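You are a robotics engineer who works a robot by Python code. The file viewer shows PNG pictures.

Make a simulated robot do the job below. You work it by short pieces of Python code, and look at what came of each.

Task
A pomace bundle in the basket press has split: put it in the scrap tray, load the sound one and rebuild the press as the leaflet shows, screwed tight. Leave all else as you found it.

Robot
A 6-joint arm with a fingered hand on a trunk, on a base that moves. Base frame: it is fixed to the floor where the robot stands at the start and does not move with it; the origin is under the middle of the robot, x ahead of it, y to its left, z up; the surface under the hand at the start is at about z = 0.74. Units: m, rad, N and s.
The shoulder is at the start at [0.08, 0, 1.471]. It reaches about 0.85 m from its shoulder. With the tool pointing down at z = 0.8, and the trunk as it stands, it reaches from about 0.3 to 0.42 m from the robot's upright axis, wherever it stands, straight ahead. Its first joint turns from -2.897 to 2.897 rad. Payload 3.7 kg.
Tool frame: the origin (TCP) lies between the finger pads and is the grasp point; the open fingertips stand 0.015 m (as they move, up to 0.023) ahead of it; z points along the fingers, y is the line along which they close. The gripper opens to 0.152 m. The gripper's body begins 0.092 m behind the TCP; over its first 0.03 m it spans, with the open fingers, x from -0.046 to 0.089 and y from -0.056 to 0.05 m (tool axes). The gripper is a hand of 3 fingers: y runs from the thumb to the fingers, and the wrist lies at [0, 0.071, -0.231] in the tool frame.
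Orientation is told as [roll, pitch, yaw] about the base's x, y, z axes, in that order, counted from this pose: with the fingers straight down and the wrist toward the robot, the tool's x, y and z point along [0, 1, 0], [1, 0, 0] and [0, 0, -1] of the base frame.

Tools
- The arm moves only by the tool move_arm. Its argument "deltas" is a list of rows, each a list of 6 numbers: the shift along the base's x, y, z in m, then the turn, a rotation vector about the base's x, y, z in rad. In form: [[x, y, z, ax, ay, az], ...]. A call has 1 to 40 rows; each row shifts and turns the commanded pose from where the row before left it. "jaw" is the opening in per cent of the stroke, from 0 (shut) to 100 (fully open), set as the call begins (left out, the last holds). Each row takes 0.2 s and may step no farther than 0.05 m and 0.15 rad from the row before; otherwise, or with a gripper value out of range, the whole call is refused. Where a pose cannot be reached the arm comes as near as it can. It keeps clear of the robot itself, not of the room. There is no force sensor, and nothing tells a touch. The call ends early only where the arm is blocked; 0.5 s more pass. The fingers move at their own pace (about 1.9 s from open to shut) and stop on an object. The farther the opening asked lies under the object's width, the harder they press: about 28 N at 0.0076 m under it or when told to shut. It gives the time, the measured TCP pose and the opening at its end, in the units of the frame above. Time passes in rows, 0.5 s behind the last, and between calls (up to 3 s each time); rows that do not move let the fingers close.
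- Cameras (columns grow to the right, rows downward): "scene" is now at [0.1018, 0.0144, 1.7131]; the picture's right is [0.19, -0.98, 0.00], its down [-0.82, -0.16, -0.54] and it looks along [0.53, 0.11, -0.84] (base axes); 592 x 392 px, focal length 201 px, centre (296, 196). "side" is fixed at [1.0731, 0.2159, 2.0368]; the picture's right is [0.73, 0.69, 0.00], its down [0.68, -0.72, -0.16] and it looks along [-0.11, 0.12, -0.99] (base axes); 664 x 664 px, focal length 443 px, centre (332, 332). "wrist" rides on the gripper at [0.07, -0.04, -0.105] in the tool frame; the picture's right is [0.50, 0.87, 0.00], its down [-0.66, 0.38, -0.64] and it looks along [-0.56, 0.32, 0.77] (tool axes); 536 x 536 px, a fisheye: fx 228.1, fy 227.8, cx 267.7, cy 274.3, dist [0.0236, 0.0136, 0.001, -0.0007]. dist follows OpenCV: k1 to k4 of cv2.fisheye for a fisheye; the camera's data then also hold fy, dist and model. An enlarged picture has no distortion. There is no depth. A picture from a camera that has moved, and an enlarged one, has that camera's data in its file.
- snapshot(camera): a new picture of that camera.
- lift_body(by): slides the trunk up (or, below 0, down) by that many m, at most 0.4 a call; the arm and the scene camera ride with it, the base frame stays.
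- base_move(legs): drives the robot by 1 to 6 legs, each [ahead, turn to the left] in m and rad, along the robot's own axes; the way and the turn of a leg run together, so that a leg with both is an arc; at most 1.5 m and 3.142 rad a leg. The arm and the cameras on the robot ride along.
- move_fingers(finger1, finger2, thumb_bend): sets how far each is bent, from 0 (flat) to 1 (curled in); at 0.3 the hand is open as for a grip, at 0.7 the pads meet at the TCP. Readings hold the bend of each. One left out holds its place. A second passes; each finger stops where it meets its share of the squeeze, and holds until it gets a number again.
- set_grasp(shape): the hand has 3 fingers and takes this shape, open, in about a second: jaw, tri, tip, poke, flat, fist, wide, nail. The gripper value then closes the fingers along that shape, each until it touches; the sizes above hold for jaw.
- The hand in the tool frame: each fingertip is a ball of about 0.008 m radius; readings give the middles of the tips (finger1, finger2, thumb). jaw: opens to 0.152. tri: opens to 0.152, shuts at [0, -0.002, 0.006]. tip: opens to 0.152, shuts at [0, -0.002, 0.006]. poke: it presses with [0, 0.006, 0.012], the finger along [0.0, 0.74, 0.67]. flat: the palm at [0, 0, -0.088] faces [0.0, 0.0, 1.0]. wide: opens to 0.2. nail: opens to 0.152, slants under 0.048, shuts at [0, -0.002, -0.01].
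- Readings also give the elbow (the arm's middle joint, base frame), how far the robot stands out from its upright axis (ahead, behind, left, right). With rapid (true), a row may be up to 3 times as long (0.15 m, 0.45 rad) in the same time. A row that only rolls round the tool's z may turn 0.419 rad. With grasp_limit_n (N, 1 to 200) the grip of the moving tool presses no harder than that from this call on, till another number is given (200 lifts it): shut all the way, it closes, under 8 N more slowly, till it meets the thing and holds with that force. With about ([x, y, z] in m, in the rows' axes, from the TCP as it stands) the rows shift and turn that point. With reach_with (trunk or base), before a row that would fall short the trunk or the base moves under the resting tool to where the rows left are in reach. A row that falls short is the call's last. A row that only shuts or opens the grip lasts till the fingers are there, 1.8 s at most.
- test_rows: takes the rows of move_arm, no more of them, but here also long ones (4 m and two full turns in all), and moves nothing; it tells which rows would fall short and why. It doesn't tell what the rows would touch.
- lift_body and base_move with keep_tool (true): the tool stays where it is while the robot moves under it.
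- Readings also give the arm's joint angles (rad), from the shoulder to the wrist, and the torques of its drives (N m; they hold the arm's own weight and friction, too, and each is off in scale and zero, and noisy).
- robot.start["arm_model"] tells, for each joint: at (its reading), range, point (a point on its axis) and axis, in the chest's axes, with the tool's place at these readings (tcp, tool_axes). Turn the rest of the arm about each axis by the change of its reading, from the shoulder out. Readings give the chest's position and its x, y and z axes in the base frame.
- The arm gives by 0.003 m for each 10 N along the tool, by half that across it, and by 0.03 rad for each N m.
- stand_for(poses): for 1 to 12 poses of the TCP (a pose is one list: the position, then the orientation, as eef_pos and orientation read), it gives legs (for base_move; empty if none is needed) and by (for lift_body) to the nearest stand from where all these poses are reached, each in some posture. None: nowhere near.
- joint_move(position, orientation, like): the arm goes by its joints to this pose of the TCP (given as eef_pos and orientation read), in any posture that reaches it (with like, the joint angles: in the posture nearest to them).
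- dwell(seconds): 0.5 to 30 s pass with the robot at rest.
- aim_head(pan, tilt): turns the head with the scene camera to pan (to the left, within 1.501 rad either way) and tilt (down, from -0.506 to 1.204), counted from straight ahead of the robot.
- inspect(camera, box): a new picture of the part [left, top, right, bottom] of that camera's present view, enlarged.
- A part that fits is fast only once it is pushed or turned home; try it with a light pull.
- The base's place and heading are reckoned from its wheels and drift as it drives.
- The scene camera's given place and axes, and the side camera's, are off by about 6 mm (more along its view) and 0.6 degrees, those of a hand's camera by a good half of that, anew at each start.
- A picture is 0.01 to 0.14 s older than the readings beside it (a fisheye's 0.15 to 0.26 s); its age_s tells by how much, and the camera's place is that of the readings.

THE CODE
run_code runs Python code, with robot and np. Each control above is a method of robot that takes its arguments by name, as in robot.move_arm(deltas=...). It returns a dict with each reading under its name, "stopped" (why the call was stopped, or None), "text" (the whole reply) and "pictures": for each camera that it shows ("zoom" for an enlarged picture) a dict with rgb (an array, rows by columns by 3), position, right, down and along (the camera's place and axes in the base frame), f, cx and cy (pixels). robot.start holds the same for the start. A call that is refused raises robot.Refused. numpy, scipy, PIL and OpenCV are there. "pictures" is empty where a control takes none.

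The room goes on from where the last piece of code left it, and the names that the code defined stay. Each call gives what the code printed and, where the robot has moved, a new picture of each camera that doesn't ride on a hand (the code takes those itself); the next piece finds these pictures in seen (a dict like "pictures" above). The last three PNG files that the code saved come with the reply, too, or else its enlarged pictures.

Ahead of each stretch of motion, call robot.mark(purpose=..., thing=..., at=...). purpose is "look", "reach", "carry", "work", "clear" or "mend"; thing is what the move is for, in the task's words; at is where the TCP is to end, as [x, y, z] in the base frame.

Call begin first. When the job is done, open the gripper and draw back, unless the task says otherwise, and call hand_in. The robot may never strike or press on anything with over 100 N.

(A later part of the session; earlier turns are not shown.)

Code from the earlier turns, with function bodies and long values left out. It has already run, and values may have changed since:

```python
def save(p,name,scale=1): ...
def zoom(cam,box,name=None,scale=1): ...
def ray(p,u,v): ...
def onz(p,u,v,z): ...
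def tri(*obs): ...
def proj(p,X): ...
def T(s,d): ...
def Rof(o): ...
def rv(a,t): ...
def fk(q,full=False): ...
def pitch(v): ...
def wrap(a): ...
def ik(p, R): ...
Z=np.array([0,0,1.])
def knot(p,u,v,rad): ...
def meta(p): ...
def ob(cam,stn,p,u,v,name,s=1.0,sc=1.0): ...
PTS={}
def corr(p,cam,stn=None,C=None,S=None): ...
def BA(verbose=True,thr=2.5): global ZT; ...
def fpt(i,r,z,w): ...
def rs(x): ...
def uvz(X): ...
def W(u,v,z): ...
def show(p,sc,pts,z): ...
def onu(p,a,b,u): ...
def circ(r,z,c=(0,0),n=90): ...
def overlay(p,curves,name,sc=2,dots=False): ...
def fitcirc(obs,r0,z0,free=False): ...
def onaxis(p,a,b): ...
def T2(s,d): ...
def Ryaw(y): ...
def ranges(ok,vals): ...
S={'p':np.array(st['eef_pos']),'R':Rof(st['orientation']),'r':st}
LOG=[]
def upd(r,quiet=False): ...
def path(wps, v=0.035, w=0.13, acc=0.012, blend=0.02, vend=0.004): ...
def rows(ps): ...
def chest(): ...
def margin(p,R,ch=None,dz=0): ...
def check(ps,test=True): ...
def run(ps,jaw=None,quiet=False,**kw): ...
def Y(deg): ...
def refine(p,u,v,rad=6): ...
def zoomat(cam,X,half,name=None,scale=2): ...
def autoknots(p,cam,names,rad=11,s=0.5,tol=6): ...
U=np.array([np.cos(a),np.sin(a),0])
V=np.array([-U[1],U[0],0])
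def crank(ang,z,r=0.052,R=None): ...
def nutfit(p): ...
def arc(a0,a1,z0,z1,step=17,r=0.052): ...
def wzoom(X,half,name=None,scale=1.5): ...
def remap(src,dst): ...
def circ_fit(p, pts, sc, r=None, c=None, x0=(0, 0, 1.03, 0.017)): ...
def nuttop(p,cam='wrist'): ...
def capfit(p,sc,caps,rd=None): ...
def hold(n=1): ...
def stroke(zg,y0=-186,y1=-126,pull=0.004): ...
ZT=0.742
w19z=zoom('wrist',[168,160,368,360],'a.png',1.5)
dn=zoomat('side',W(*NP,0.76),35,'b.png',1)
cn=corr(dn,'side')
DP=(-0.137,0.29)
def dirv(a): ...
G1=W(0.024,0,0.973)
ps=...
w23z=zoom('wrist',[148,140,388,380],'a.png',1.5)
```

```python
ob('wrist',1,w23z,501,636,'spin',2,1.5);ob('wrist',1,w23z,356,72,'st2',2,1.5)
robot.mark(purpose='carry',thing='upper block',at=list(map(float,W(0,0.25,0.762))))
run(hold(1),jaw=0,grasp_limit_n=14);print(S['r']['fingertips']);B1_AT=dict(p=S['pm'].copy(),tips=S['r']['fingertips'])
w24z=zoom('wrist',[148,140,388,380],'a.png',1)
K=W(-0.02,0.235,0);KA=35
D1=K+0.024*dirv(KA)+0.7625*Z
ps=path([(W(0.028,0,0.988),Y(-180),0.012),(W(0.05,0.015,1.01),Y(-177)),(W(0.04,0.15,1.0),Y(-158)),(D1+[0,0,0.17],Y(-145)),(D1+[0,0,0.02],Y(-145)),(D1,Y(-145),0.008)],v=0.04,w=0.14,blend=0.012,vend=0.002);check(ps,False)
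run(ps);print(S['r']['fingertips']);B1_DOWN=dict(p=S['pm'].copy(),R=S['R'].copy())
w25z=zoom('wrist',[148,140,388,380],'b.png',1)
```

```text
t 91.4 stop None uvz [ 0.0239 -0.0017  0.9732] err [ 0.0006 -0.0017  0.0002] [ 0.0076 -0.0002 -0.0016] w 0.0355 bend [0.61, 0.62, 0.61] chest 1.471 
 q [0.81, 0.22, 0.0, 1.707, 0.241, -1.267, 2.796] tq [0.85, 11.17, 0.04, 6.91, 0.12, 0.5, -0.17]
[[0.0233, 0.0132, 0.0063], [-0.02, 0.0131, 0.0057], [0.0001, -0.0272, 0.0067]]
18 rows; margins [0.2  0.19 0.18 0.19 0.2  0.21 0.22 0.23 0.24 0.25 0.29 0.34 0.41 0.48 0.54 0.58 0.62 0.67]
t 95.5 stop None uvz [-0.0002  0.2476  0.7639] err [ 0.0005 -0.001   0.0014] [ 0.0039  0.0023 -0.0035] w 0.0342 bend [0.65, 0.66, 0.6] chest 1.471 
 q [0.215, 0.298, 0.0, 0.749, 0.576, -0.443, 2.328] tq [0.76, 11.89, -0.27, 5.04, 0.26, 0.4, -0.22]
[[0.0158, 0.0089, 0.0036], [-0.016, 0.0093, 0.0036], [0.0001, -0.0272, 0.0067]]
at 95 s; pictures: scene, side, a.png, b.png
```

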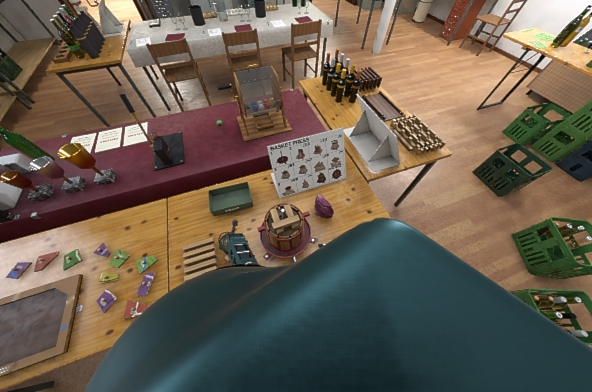

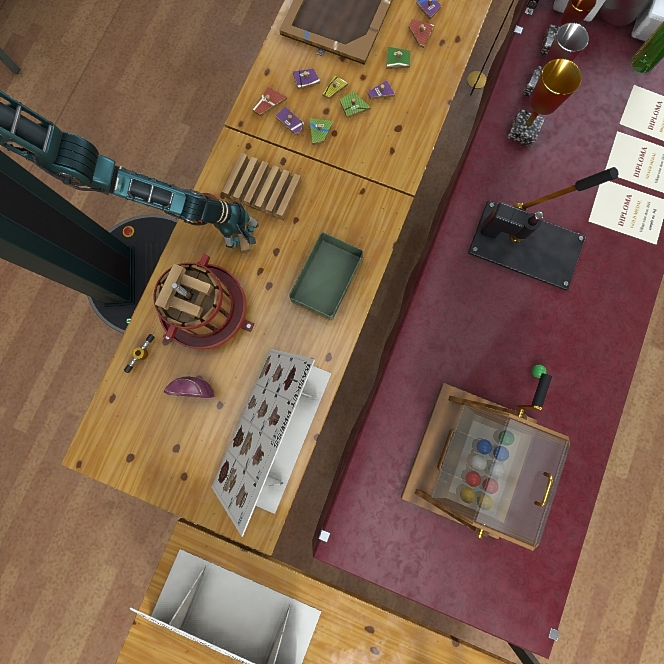

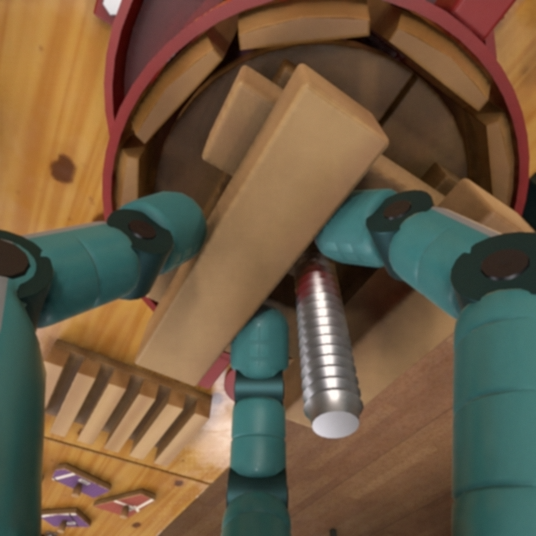

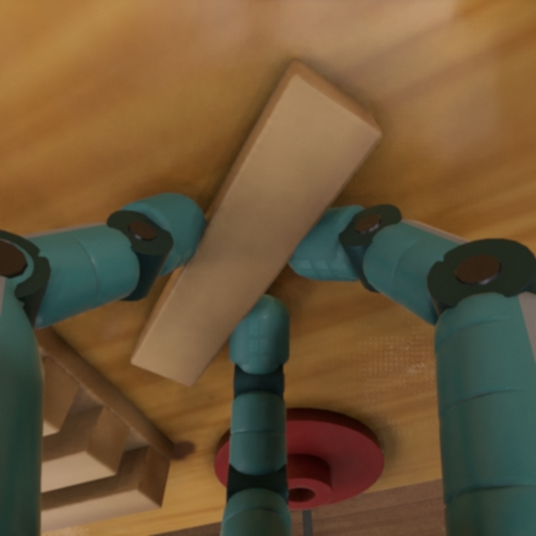

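```python
def release(thing,jaw=38,dz=0.001,n=2):
    robot.mark(purpose='clear',thing=thing,at=list(map(float,S['p']+[0,0,0.05])))
    run([(S['p']+[0,0,dz],S['R'])]*n,jaw=jaw,quiet=True)
release('upper block')
G2=W(-0.024,0,0.973)
robot.mark(purpose='reach',thing='upper block',at=list(map(float,G2)))
ps=path([(D1+[0,0,0.17],Y(-140)),(W(-0.03,0.15,1.02),Y(-128)),(W(-0.035,0.07,1.04),Y(-125)),(W(-0.026,0,1.04),Y(-123)),(W(-0.024,0,1.0),Y(-120)),(G2,Y(-120),0.02)],v=0.04,w=0.14,blend=0.015);check(ps,False)
assert min(margin(*a)[1] for a in ps)>0.02
run(ps);print(S['r']['fingertips'])
w26z=zoom('wrist',[148,140,388,380],'a.png',1.2)
robot.mark(purpose='carry',thing='upper block',at=list(map(float,K+0.762*Z)))
run(hold(4),jaw=0,grasp_limit_n=14);print(S['r']['fingertips']);B2_AT=dict(p=S['pm'].copy(),tips=S['r']['fingertips'])
w27z=zoom('wrist',[148,140,388,380],'b.png',1.2)
dk=zoomat('side',K+0.76*Z,50,'c.png',1)
```

```text
16 rows; margins [0.59 0.51 0.45 0.4  0.37 0.42 0.52 0.44 0.29 0.19 0.11 0.06 0.06 0.11 0.16 0.19]
t 100.1 stop None uvz [-0.0234 -0.0005  0.974 ] err [ 0.0007 -0.0002  0.001 ] [ 0.0063  0.0082 -0.0078] w 0.0575 bend [0.55, 0.55, 0.55] chest 1.471 
 q [0.97, 0.267, 0.0, 1.637, 0.73, -1.819, 1.808] tq [0.61, 11.51, -0.06, 6.6, 0.71, 0.09, -0.11]
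[[0.0314, 0.0178, 0.006], [-0.031, 0.0184, 0.0062], [-0.0002, -0.0374, 0.006]]
t 102.2 stop None uvz [-0.0233 -0.0001  0.9745] err [0.0007 0.0002 0.0015] [ 0.0061  0.0072 -0.0078] w 0.0301 bend [0.68, 0.59, 0.64] chest 1.471 
 q [0.97, 0.267, 0.0, 1.639, 0.73, -1.819, 1.808] tq [0.89, 11.38, -0.18, 6.32, 0.74, 0.02, -0.16]
[[0.0119, 0.0069, 0.0029], [-0.0265, 0.014, 0.0061], [0.0, -0.0153, 0.0038]]
at 102 s; pictures: scene, side, a.png, b.png, c.png
```

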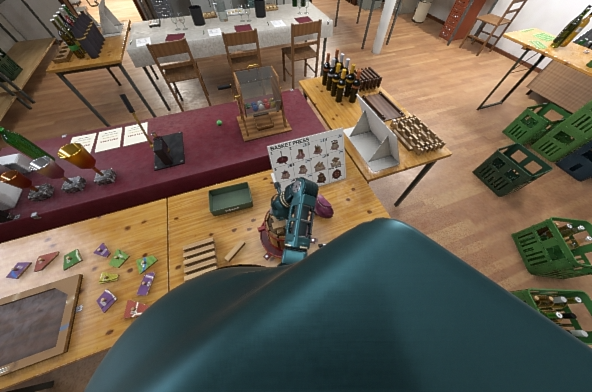

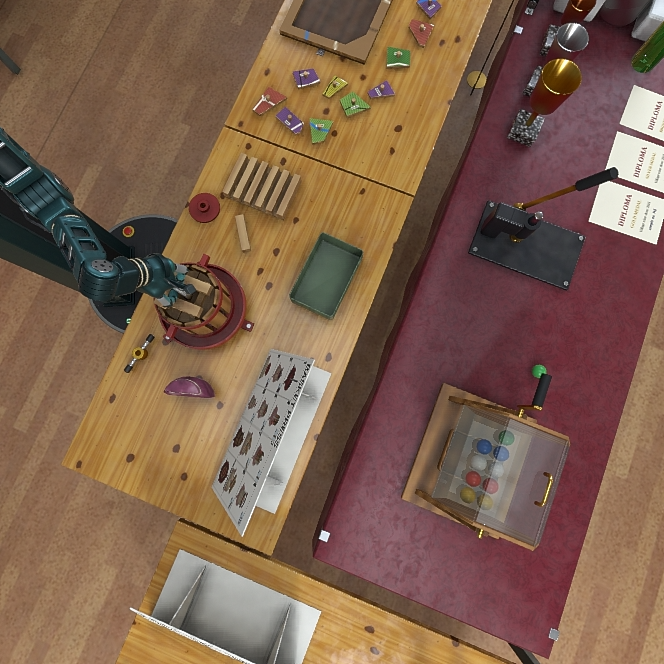

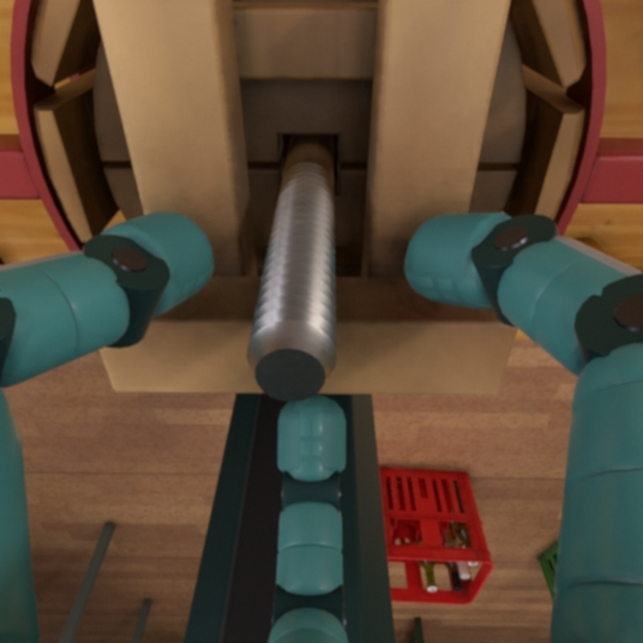

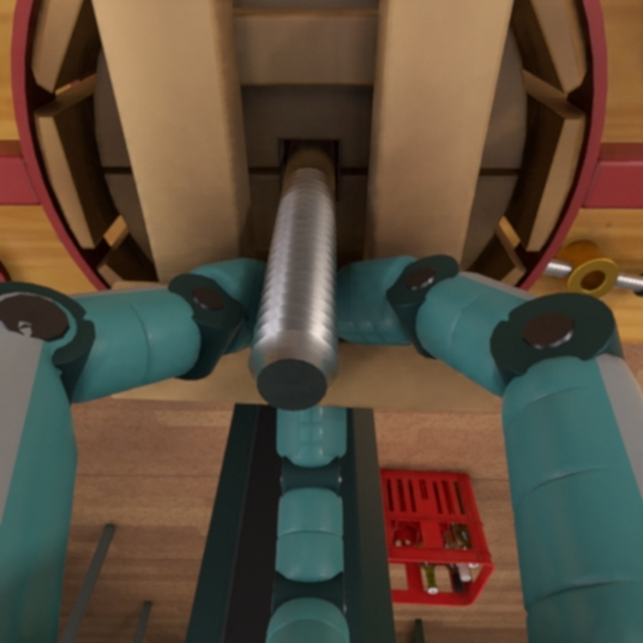

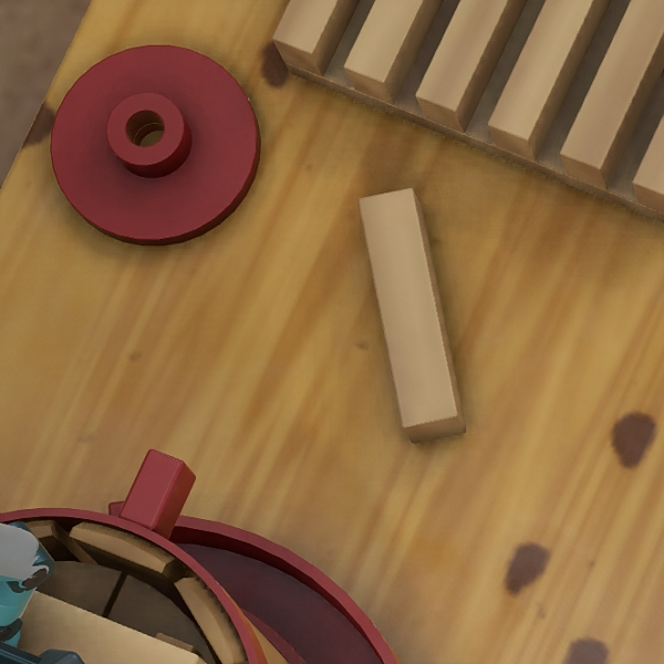

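```python
D2=K-0.022*dirv(KA)+0.7635*Z
ps=path([(W(-0.030,0,0.988),Y(-120),0.012),(W(-0.055,0.015,1.005),Y(-122)),(W(-0.05,0.15,0.995),Y(-115)),(D2+[0,0,0.17],Y(-105)),(D2+[0,0,0.03],Y(-85)),(D2,Y(-85),0.008)],v=0.04,w=0.14,blend=0.012,vend=0.002);check(ps,False)
assert min(margin(*a)[1] for a in ps)>0.02
run(ps);print(S['r']['fingertips']);B2_DOWN=dict(p=S['pm'].copy(),R=S['R'].copy())
w28z=zoom('wrist',[128,100,408,380],'a.png',1.2)
sp=zoomat('scene',W(0,0,0.94),22,'b.png',2);dp=zoomat('side',W(0,0,0.94),40,'c.png',1.5)
```

```text
18 rows; margins [0.16 0.13 0.1  0.11 0.15 0.2  0.26 0.35 0.44 0.51 0.57 0.63 0.68 0.72 0.75 0.73 0.65 0.56]
t 106.4 stop None uvz [-0.0384  0.2214  0.7642] err [ 0.0001 -0.0011  0.0007] [-0.0014  0.0094 -0.0067] w 0.0301 bend [0.69, 0.59, 0.64] chest 1.471 
 q [0.384, 0.403, 0.0, 0.565, 0.792, -1.133, 1.155] tq [0.95, 11.47, 0.05, 4.13, 0.49, -0.28, -0.13]
[[0.0112, 0.0069, 0.003], [-0.0265, 0.014, 0.0061], [-0.0003, -0.0148, 0.0021]]
at 106 s; pictures: scene, side, a.png, b.png, c.png
```

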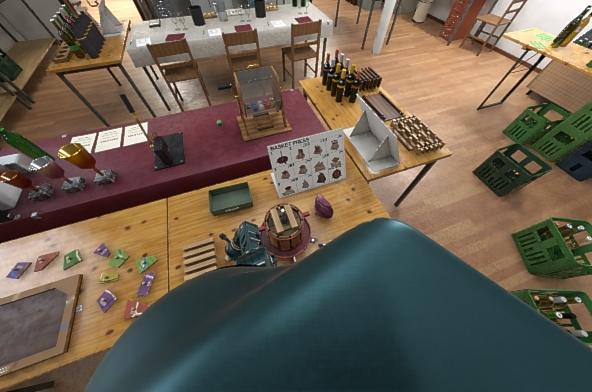

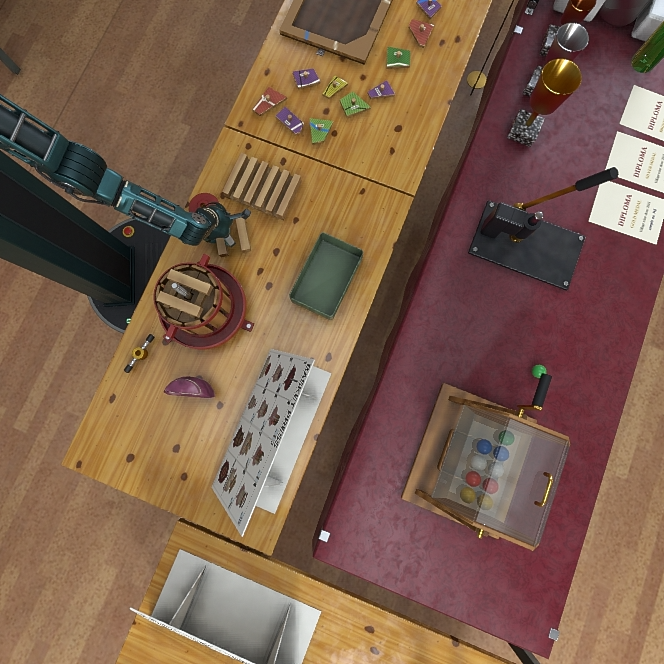

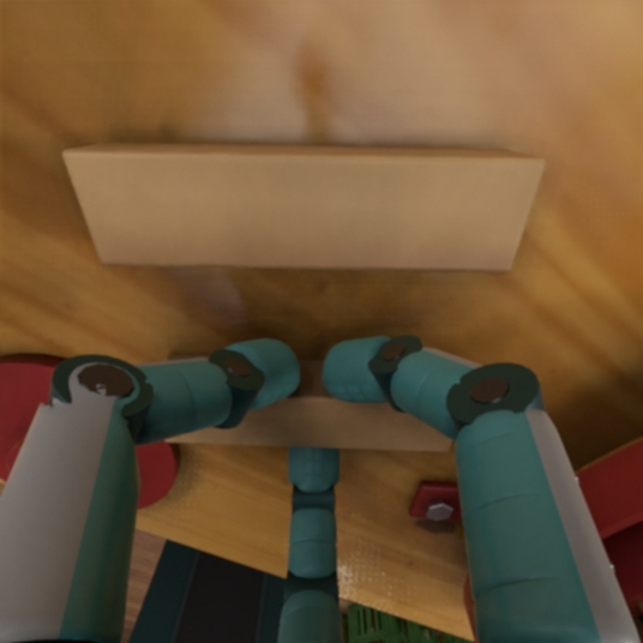

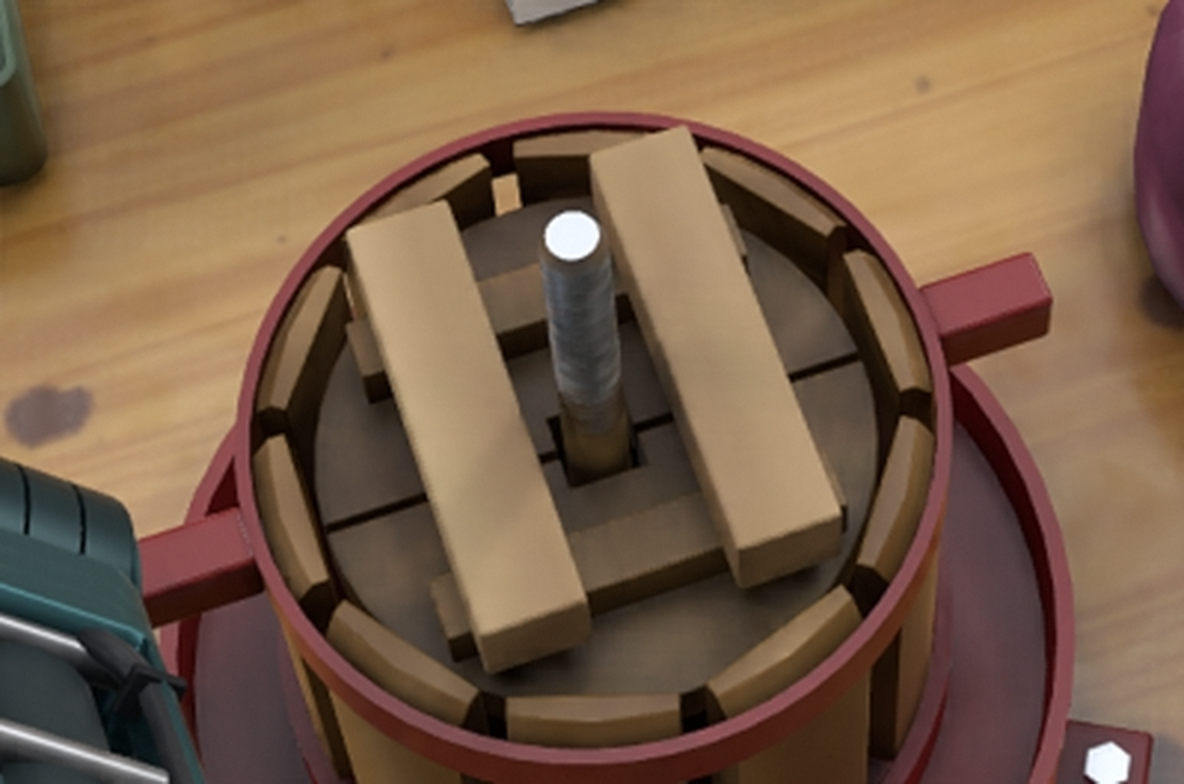

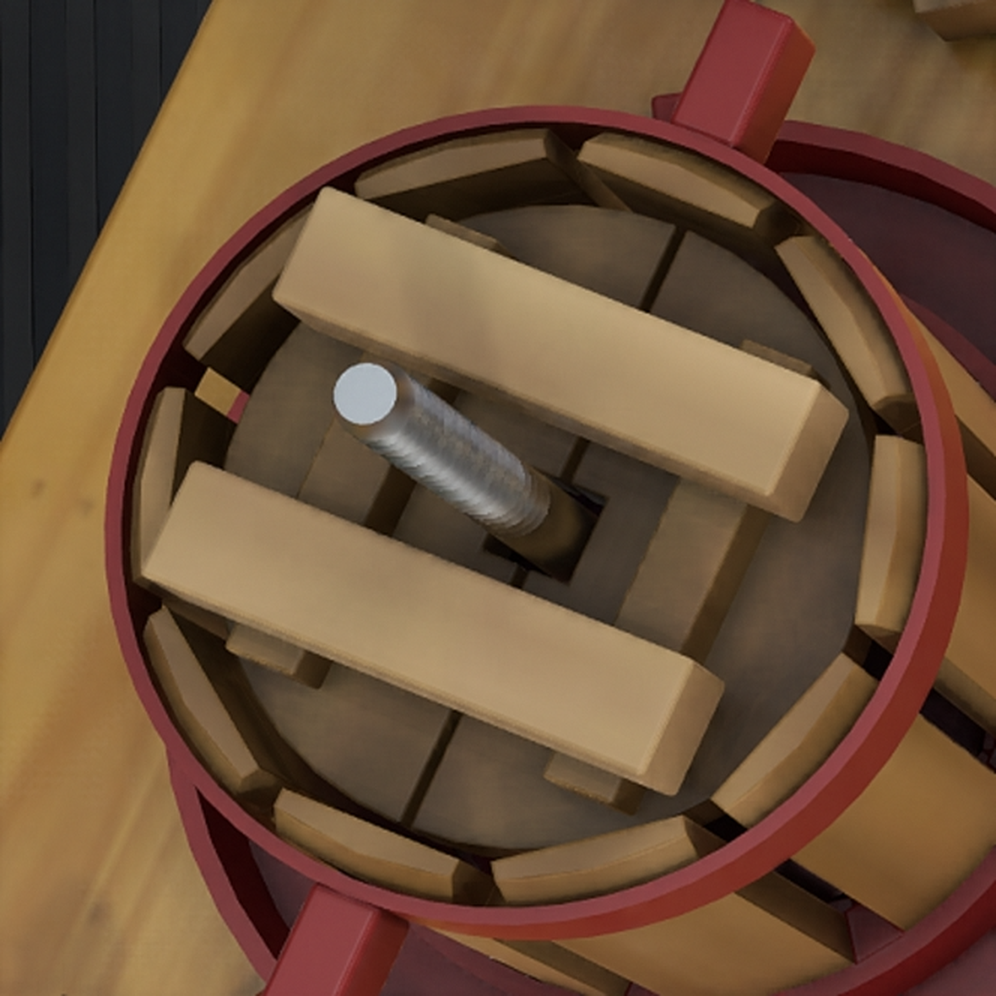

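```python
cs=corr(sp,'scene');cd=corr(dp,'side')
print('batten');show(cd,1.5,[(544,776),(614,803),(742,341),(810,368),(226,646),(295,674),(428,214)],0.932);show(cs,2,[(431,584),(449,638),(345,325),(363,378)],0.932)
print(uvz(onu(cs,453/2,662/2,-0.043)),uvz(onu(cd,633/1.5,813/1.5,0.043)))
print('blocks');show(cd,1.5,[(324,187),(273,298),(818,380),(769,496),(192,461),(141,577),(695,660),(643,776)],0.955)
print('notch');show(cd,1.5,[(608,497),(570,583),(483,548)],0.915);show(cs,2,[(549,420),(571,487),(648,463)],0.915)
release('upper block')
G3=W(0,-0.0235,0.951)
robot.mark(purpose='reach',thing='lower block',at=list(map(float,G3)))
ps=path([(D2+[0,0,0.03],Y(-85)),(D2+[0,0,0.17],Y(-112)),(W(-0.03,0.13,1.02),Y(-135)),(W(-0.01,0.05,1.042),Y(-146)),(W(0,-0.025,1.042),Y(-150)),(G3+[0,0,0.02],Y(-150)),(G3,Y(-150),0.015)],v=0.04,w=0.14,blend=0.012);check(ps,False)
assert min(margin(*a)[1] for a in ps)>0.02
run(ps);print(S['r']['fingertips'])
w29z=zoom('wrist',[148,140,388,380],'a.png',1.2)
robot.mark(purpose='carry',thing='lower block',at=list(map(float,K+0.785*Z)))
run(hold(4),jaw=0,grasp_limit_n=12);print(S['r']['fingertips']);B3_AT=dict(p=S['pm'].copy(),tips=S['r']['fingertips'])
w30z=zoom('wrist',[148,140,388,380],'b.png',1.2)
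dk=zoomat('side',K+0.76*Z,40,'c.png',1)
```

```text
batten
(544, 776) [ 0.0302 -0.0502  0.932 ]
(614, 803) [ 0.0459 -0.05    0.932 ]
(742, 341) [0.0299 0.049  0.932 ]
(810, 368) [0.0454 0.049  0.932 ]
(226, 646) [-0.0423 -0.0498  0.932 ]
(295, 674) [-0.0265 -0.0499  0.932 ]
(428, 214) [-0.0425  0.0496  0.932 ]
(431, 584) [-0.0306  0.0501  0.932 ]
(449, 638) [-0.0451  0.05    0.932 ]
(345, 325) [0.0423 0.0503 0.932 ]
(363, 378) [0.0268 0.0502 0.932 ]
[-0.043   0.0501  0.9124] [ 0.043  -0.0493  0.9115]
blocks
(324, 187) [-0.0544  0.0435  0.955 ]
(273, 298) [-0.0542  0.0183  0.955 ]
(818, 380) [0.0564 0.044  0.955 ]
(769, 496) [0.0572 0.0182 0.955 ]
(192, 461) [-0.0549 -0.0188  0.955 ]
(141, 577) [-0.0542 -0.0446  0.955 ]
(695, 660) [ 0.0573 -0.0184  0.955 ]
(643, 776) [ 0.0575 -0.0441  0.955 ]
notch
(608, 497) [0.0112 0.0101 0.915 ]
(570, 583) [ 0.0115 -0.0097  0.915 ]
(483, 548) [-0.0086 -0.0097  0.915 ]
(549, 420) [0.0087 0.0094 0.915 ]
(571, 487) [-0.0104  0.0098  0.915 ]
(648, 463) [-0.0108 -0.01    0.915 ]
17 rows; margins [0.72 0.7  0.64 0.6  0.56 0.51 0.45 0.38 0.33 0.3  0.29 0.28 0.31 0.41 0.48 0.53 0.56]
t 111.2 stop None uvz [-0.0003 -0.0239  0.9502] err [-0.0001 -0.0005 -0.0008] [ 0.0069  0.0022 -0.0032] w 0.0584 bend [0.55, 0.55, 0.55] chest 1.471 
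 q [0.969, 0.241, 0.0, 1.585, 0.597, -1.445, 2.15] tq [0.69, 10.98, -0.05, 6.81, 0.51, 0.27, -0.13]
[[0.0315, 0.0189, 0.0063], [-0.0325, 0.0188, 0.0061], [0.0002, -0.0377, 0.0054]]
t 113.0 stop None uvz [-0.0002 -0.0241  0.9504] err [ 0.0001 -0.0006 -0.0006] [ 0.0066 -0.0014 -0.0042] w 0.0316 bend [0.59, 0.66, 0.62] chest 1.471 
 q [0.969, 0.241, 0.0, 1.587, 0.597, -1.445, 2.152] tq [0.95, 11.19, -0.26, 6.44, 0.56, 0.21, -0.17]
[[0.0237, 0.0144, 0.0063], [-0.0142, 0.0091, 0.0039], [-0.0001, -0.0193, 0.0033]]
at 113 s; pictures: scene, side, a.png, b.png, c.png
```

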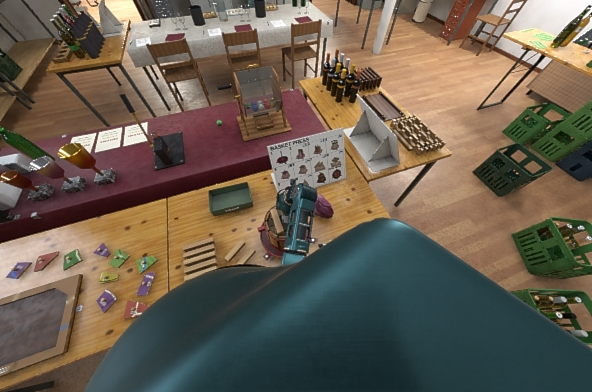

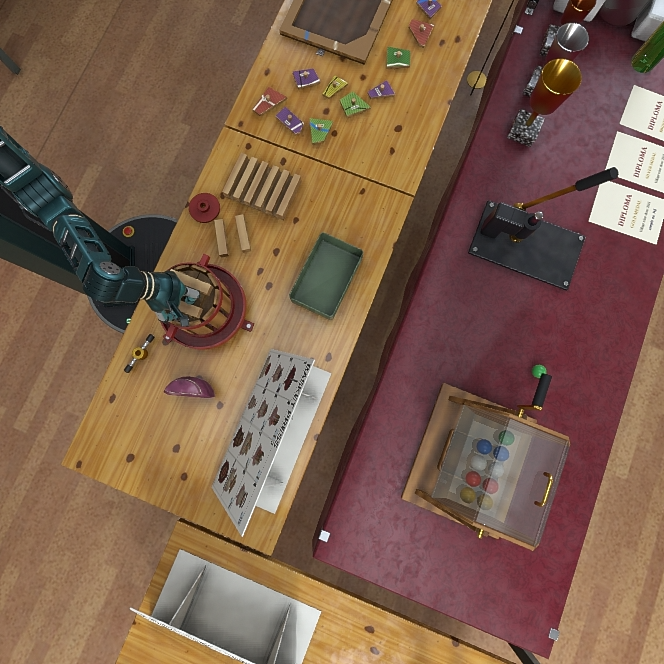

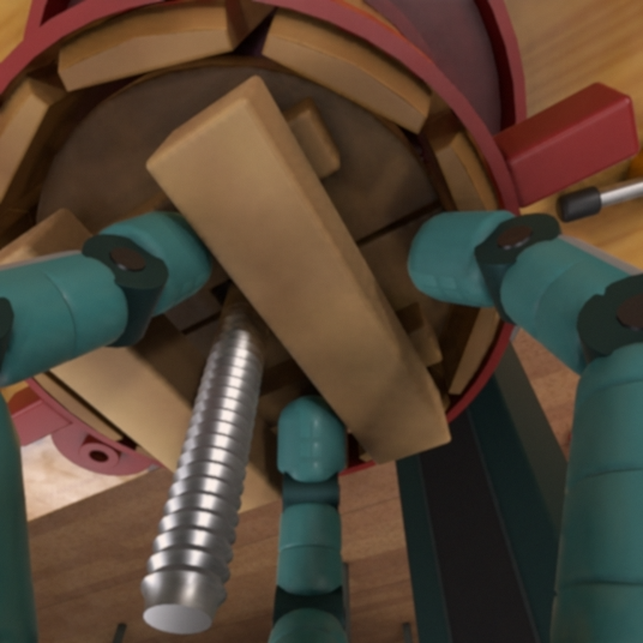

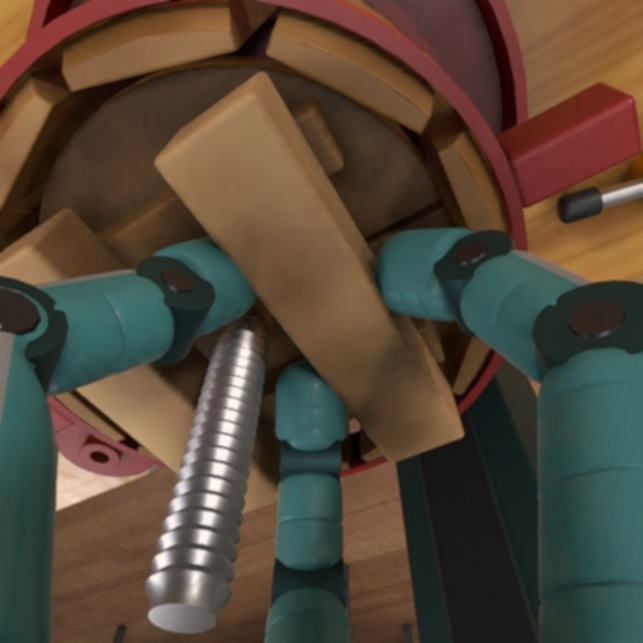

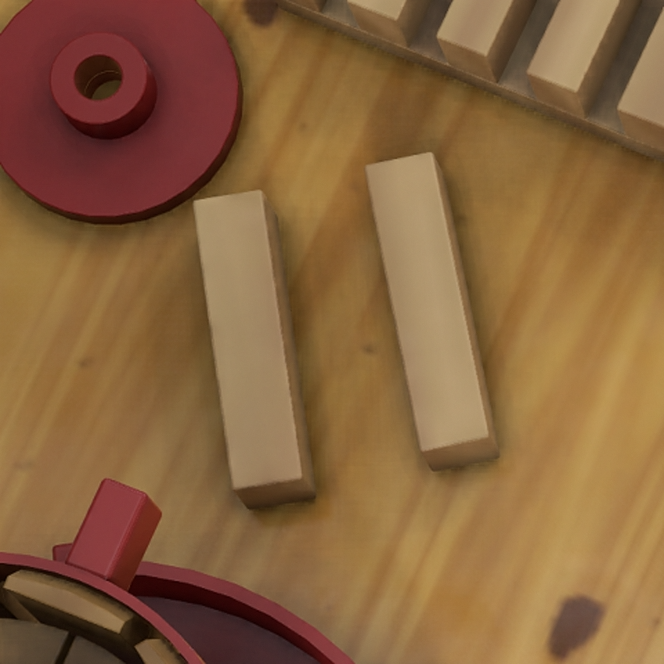

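```python
D3=K-0.022*dirv(KA+90)+0.7885*Z
ps=path([(W(0,-0.030,0.968),Y(-150),0.012),(W(0,-0.036,1.055),Y(-150)),(W(-0.005,0.06,1.055),Y(-142)),(W(-0.008,0.19,1.01),Y(-125)),(D3+[0,0,0.13],Y(-115)),(D3+[0,0,0.02],Y(-115)),(D3,Y(-115),0.008)],v=0.04,w=0.14,blend=0.015,vend=0.002);check(ps,False)
assert min(margin(*a)[1] for a in ps)>0.02
run(ps);print(S['r']['fingertips']);B3_DOWN=dict(p=S['pm'].copy(),R=S['R'].copy())
w31z=zoom('wrist',[128,100,408,380],'a.png',1.2)
dp=zoomat('side',W(0,0,0.94),40,'c.png',1)
```

```text
20 rows; margins [0.53 0.5  0.44 0.35 0.25 0.24 0.24 0.26 0.3  0.34 0.4  0.49 0.59 0.7  0.82 0.92 0.98 0.97 0.91 0.87]
t 117.3 stop None uvz [-0.007   0.2179  0.7897] err [0.     0.001  0.0012] [ 0.0044  0.0078 -0.0031] w 0.0315 bend [0.59, 0.67, 0.63] chest 1.471 
 q [0.384, 0.281, 0.0, 0.895, 0.771, -0.953, 1.695] tq [0.25, 11.36, -0.08, 6.5, 0.58, 0.02, -0.15]
[[0.0246, 0.0134, 0.0069], [-0.0139, 0.0081, 0.004], [0.0, -0.0184, 0.0026]]
at 117 s; pictures: scene, side, a.png, c.png
```

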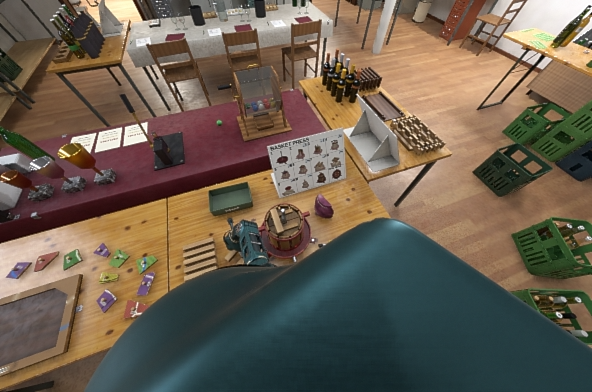

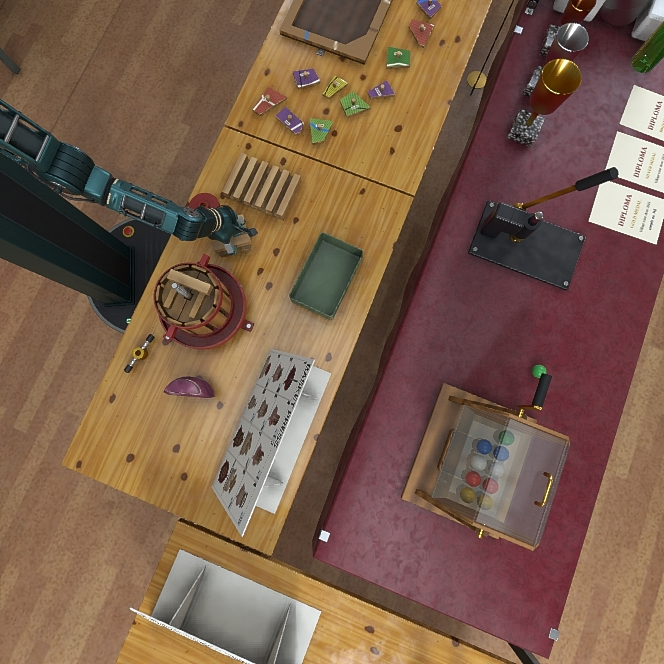

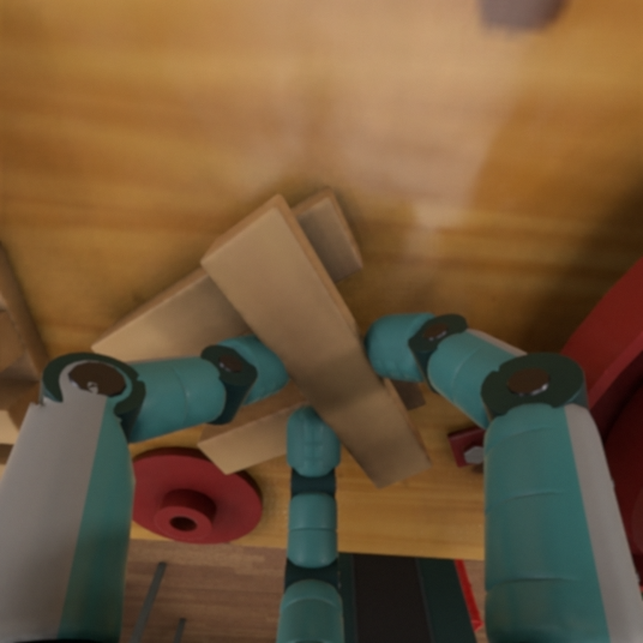

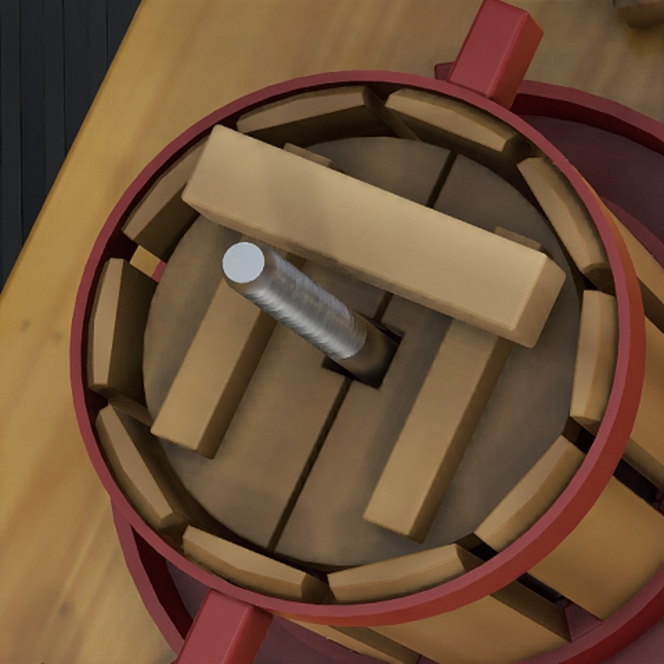

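```python
release('lower block')
G4=W(-0.024,0.039,0.951)
robot.mark(purpose='reach',thing='lower block',at=list(map(float,G4)))
ps=path([(D3+[0,0,0.15],Y(-120)),(W(-0.022,0.15,0.99),Y(-135)),(W(-0.027,0.06,0.992),Y(-148)),(W(-0.025,0.039,0.985),Y(-150)),(G4,Y(-150),0.015)],v=0.04,w=0.14,blend=0.012);check(ps,False)
assert min(margin(*a)[1] for a in ps)>0.02
run(ps);print(S['r']['fingertips'])
w32z=zoom('wrist',[148,140,388,380],'a.png',1.2)
robot.mark(purpose='carry',thing='lower block',at=list(map(float,K+0.789*Z)))
run(hold(4),jaw=0,grasp_limit_n=12);print(S['r']['fingertips']);B4_AT=dict(p=S['pm'].copy(),tips=S['r']['fingertips'])
w33z=zoom('wrist',[148,140,388,380],'b.png',1.2)
dk=zoomat('side',K+0.76*Z,40,'c.png',1)
```

```text
14 rows; margins [0.96 0.95 0.85 0.74 0.63 0.56 0.5  0.46 0.46 0.45 0.47 0.51 0.55 0.58]
t 121.3 stop None uvz [-0.0235  0.0384  0.9526] err [ 0.0007 -0.0003  0.0016] [ 0.0087  0.0046 -0.0072] w 0.0581 bend [0.55, 0.54, 0.55] chest 1.471 
 q [0.838, 0.103, 0.0, 1.782, 0.539, -1.429, 2.295] tq [1.09, 8.66, -0.16, 6.77, 0.68, 0.37, -0.2]
[[0.032, 0.018, 0.0064], [-0.0328, 0.0192, 0.0069], [-0.0001, -0.0369, 0.0067]]
t 123.2 stop None uvz [-0.0236  0.0384  0.9527] err [ 0.0006 -0.0004  0.0017] [ 0.0075  0.003  -0.0072] w 0.0341 bend [0.6, 0.66, 0.62] chest 1.471 
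 q [0.838, 0.101, 0.0, 1.784, 0.539, -1.428, 2.295] tq [0.9, 9.17, -0.05, 6.69, 0.54, 0.29, -0.18]
[[0.0235, 0.0132, 0.0056], [-0.0145, 0.0095, 0.0047], [-0.0003, -0.0192, 0.0037]]
at 123 s; pictures: scene, side, a.png, b.png, c.png
```

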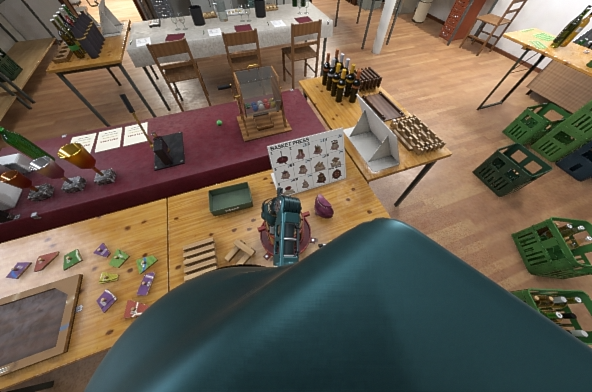

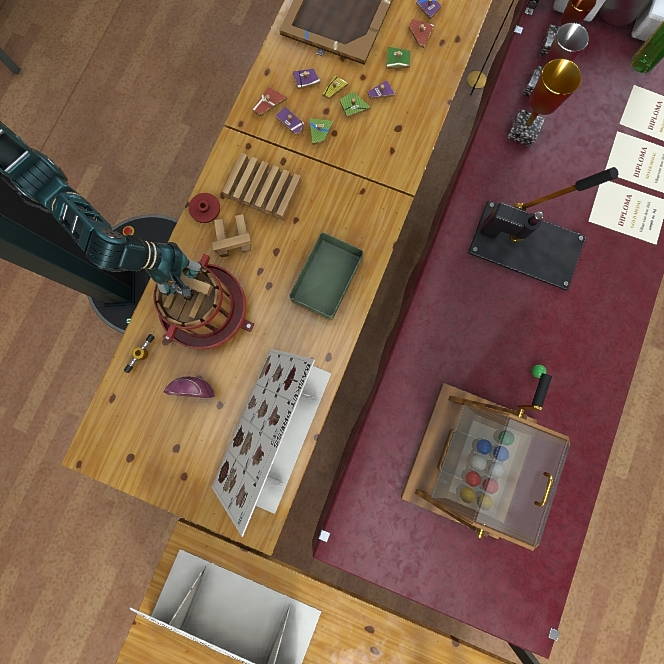

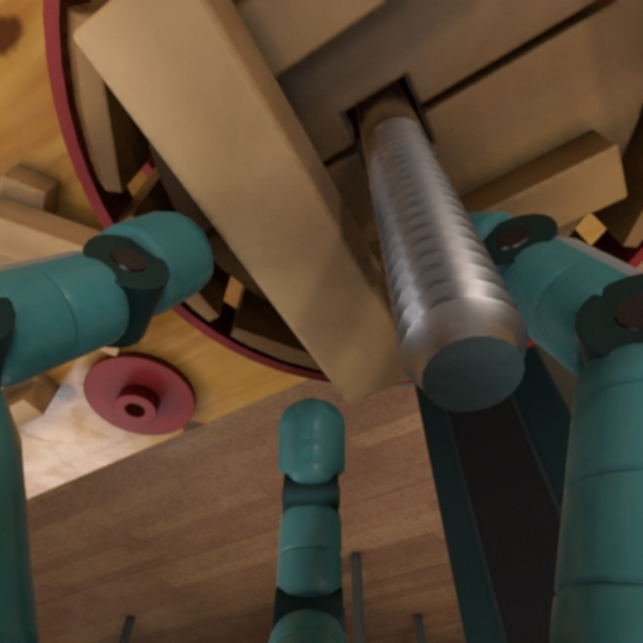

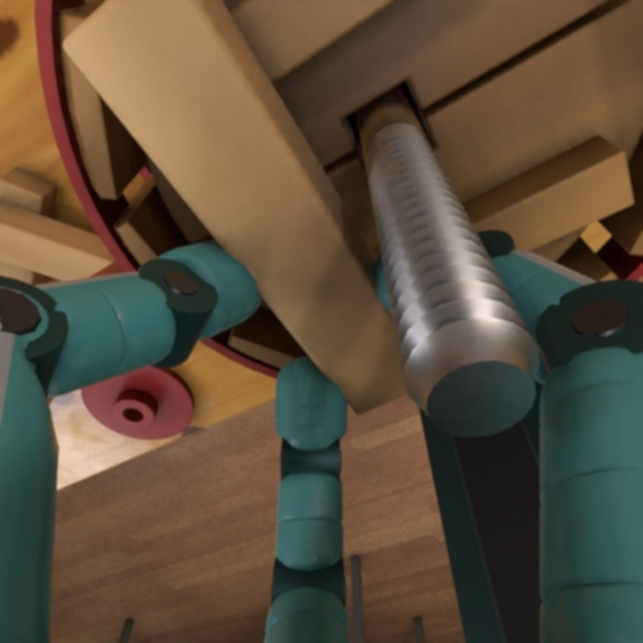

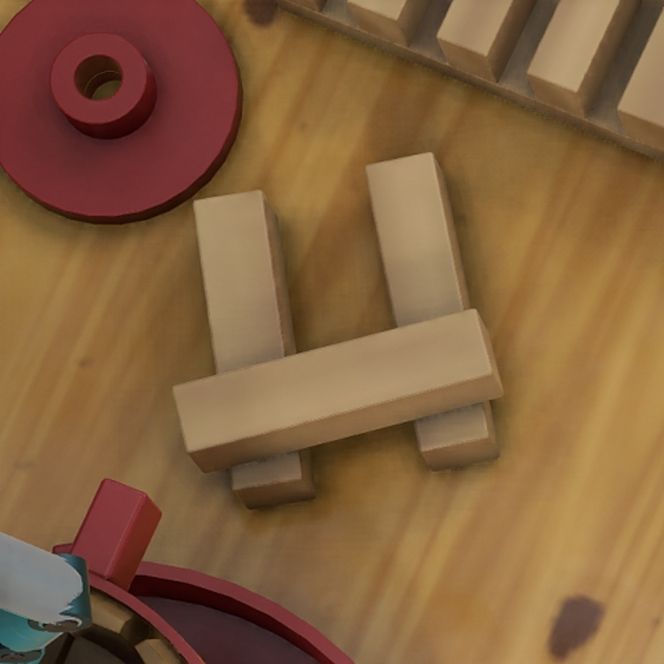

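```python
D4=K+0.039*dirv(KA+90)-0.024*dirv(KA)+0.7905*Z
ps=path([(W(-0.026,0.045,0.97),Y(-150),0.012),(W(-0.03,0.10,0.99),Y(-144)),(W(-0.05,0.22,0.975),Y(-122)),(D4+[0,0,0.12],Y(-117)),(D4+[0,0,0.02],Y(-117)),(D4,Y(-117),0.008)],v=0.04,w=0.14,blend=0.012,vend=0.002);check(ps,False)
assert min(margin(*a)[1] for a in ps)>0.02
run(ps);print(S['r']['fingertips']);B4_DOWN=dict(p=S['pm'].copy(),R=S['R'].copy())
w34z=zoom('wrist',[128,100,408,380],'a.png',1.2)
sp=zoomat('scene',W(0,0,0.93),22,'b.png',2);dp=zoomat('side',W(0,0,0.93),38,'c.png',1.5)
```

```text
16 rows; margins [0.56 0.53 0.51 0.48 0.47 0.48 0.49 0.54 0.65 0.77 0.89 0.97 1.01 1.04 1.06 1.08]
t 126.8 stop None uvz [-0.0629  0.2522  0.7919] err [-0.0005 -0.0013  0.0014] [ 0.0053  0.0035 -0.0072] w 0.034 bend [0.6, 0.66, 0.62] chest 1.471 
 q [0.244, 0.087, 0.0, 1.175, 0.695, -0.901, 1.922] tq [0.95, 8.09, -0.16, 6.69, 0.55, 0.11, -0.16]
[[0.0235, 0.0132, 0.0056], [-0.0145, 0.0095, 0.0047], [0.0002, -0.0186, 0.003]]
at 127 s; pictures: scene, side, a.png, b.png, c.png
```

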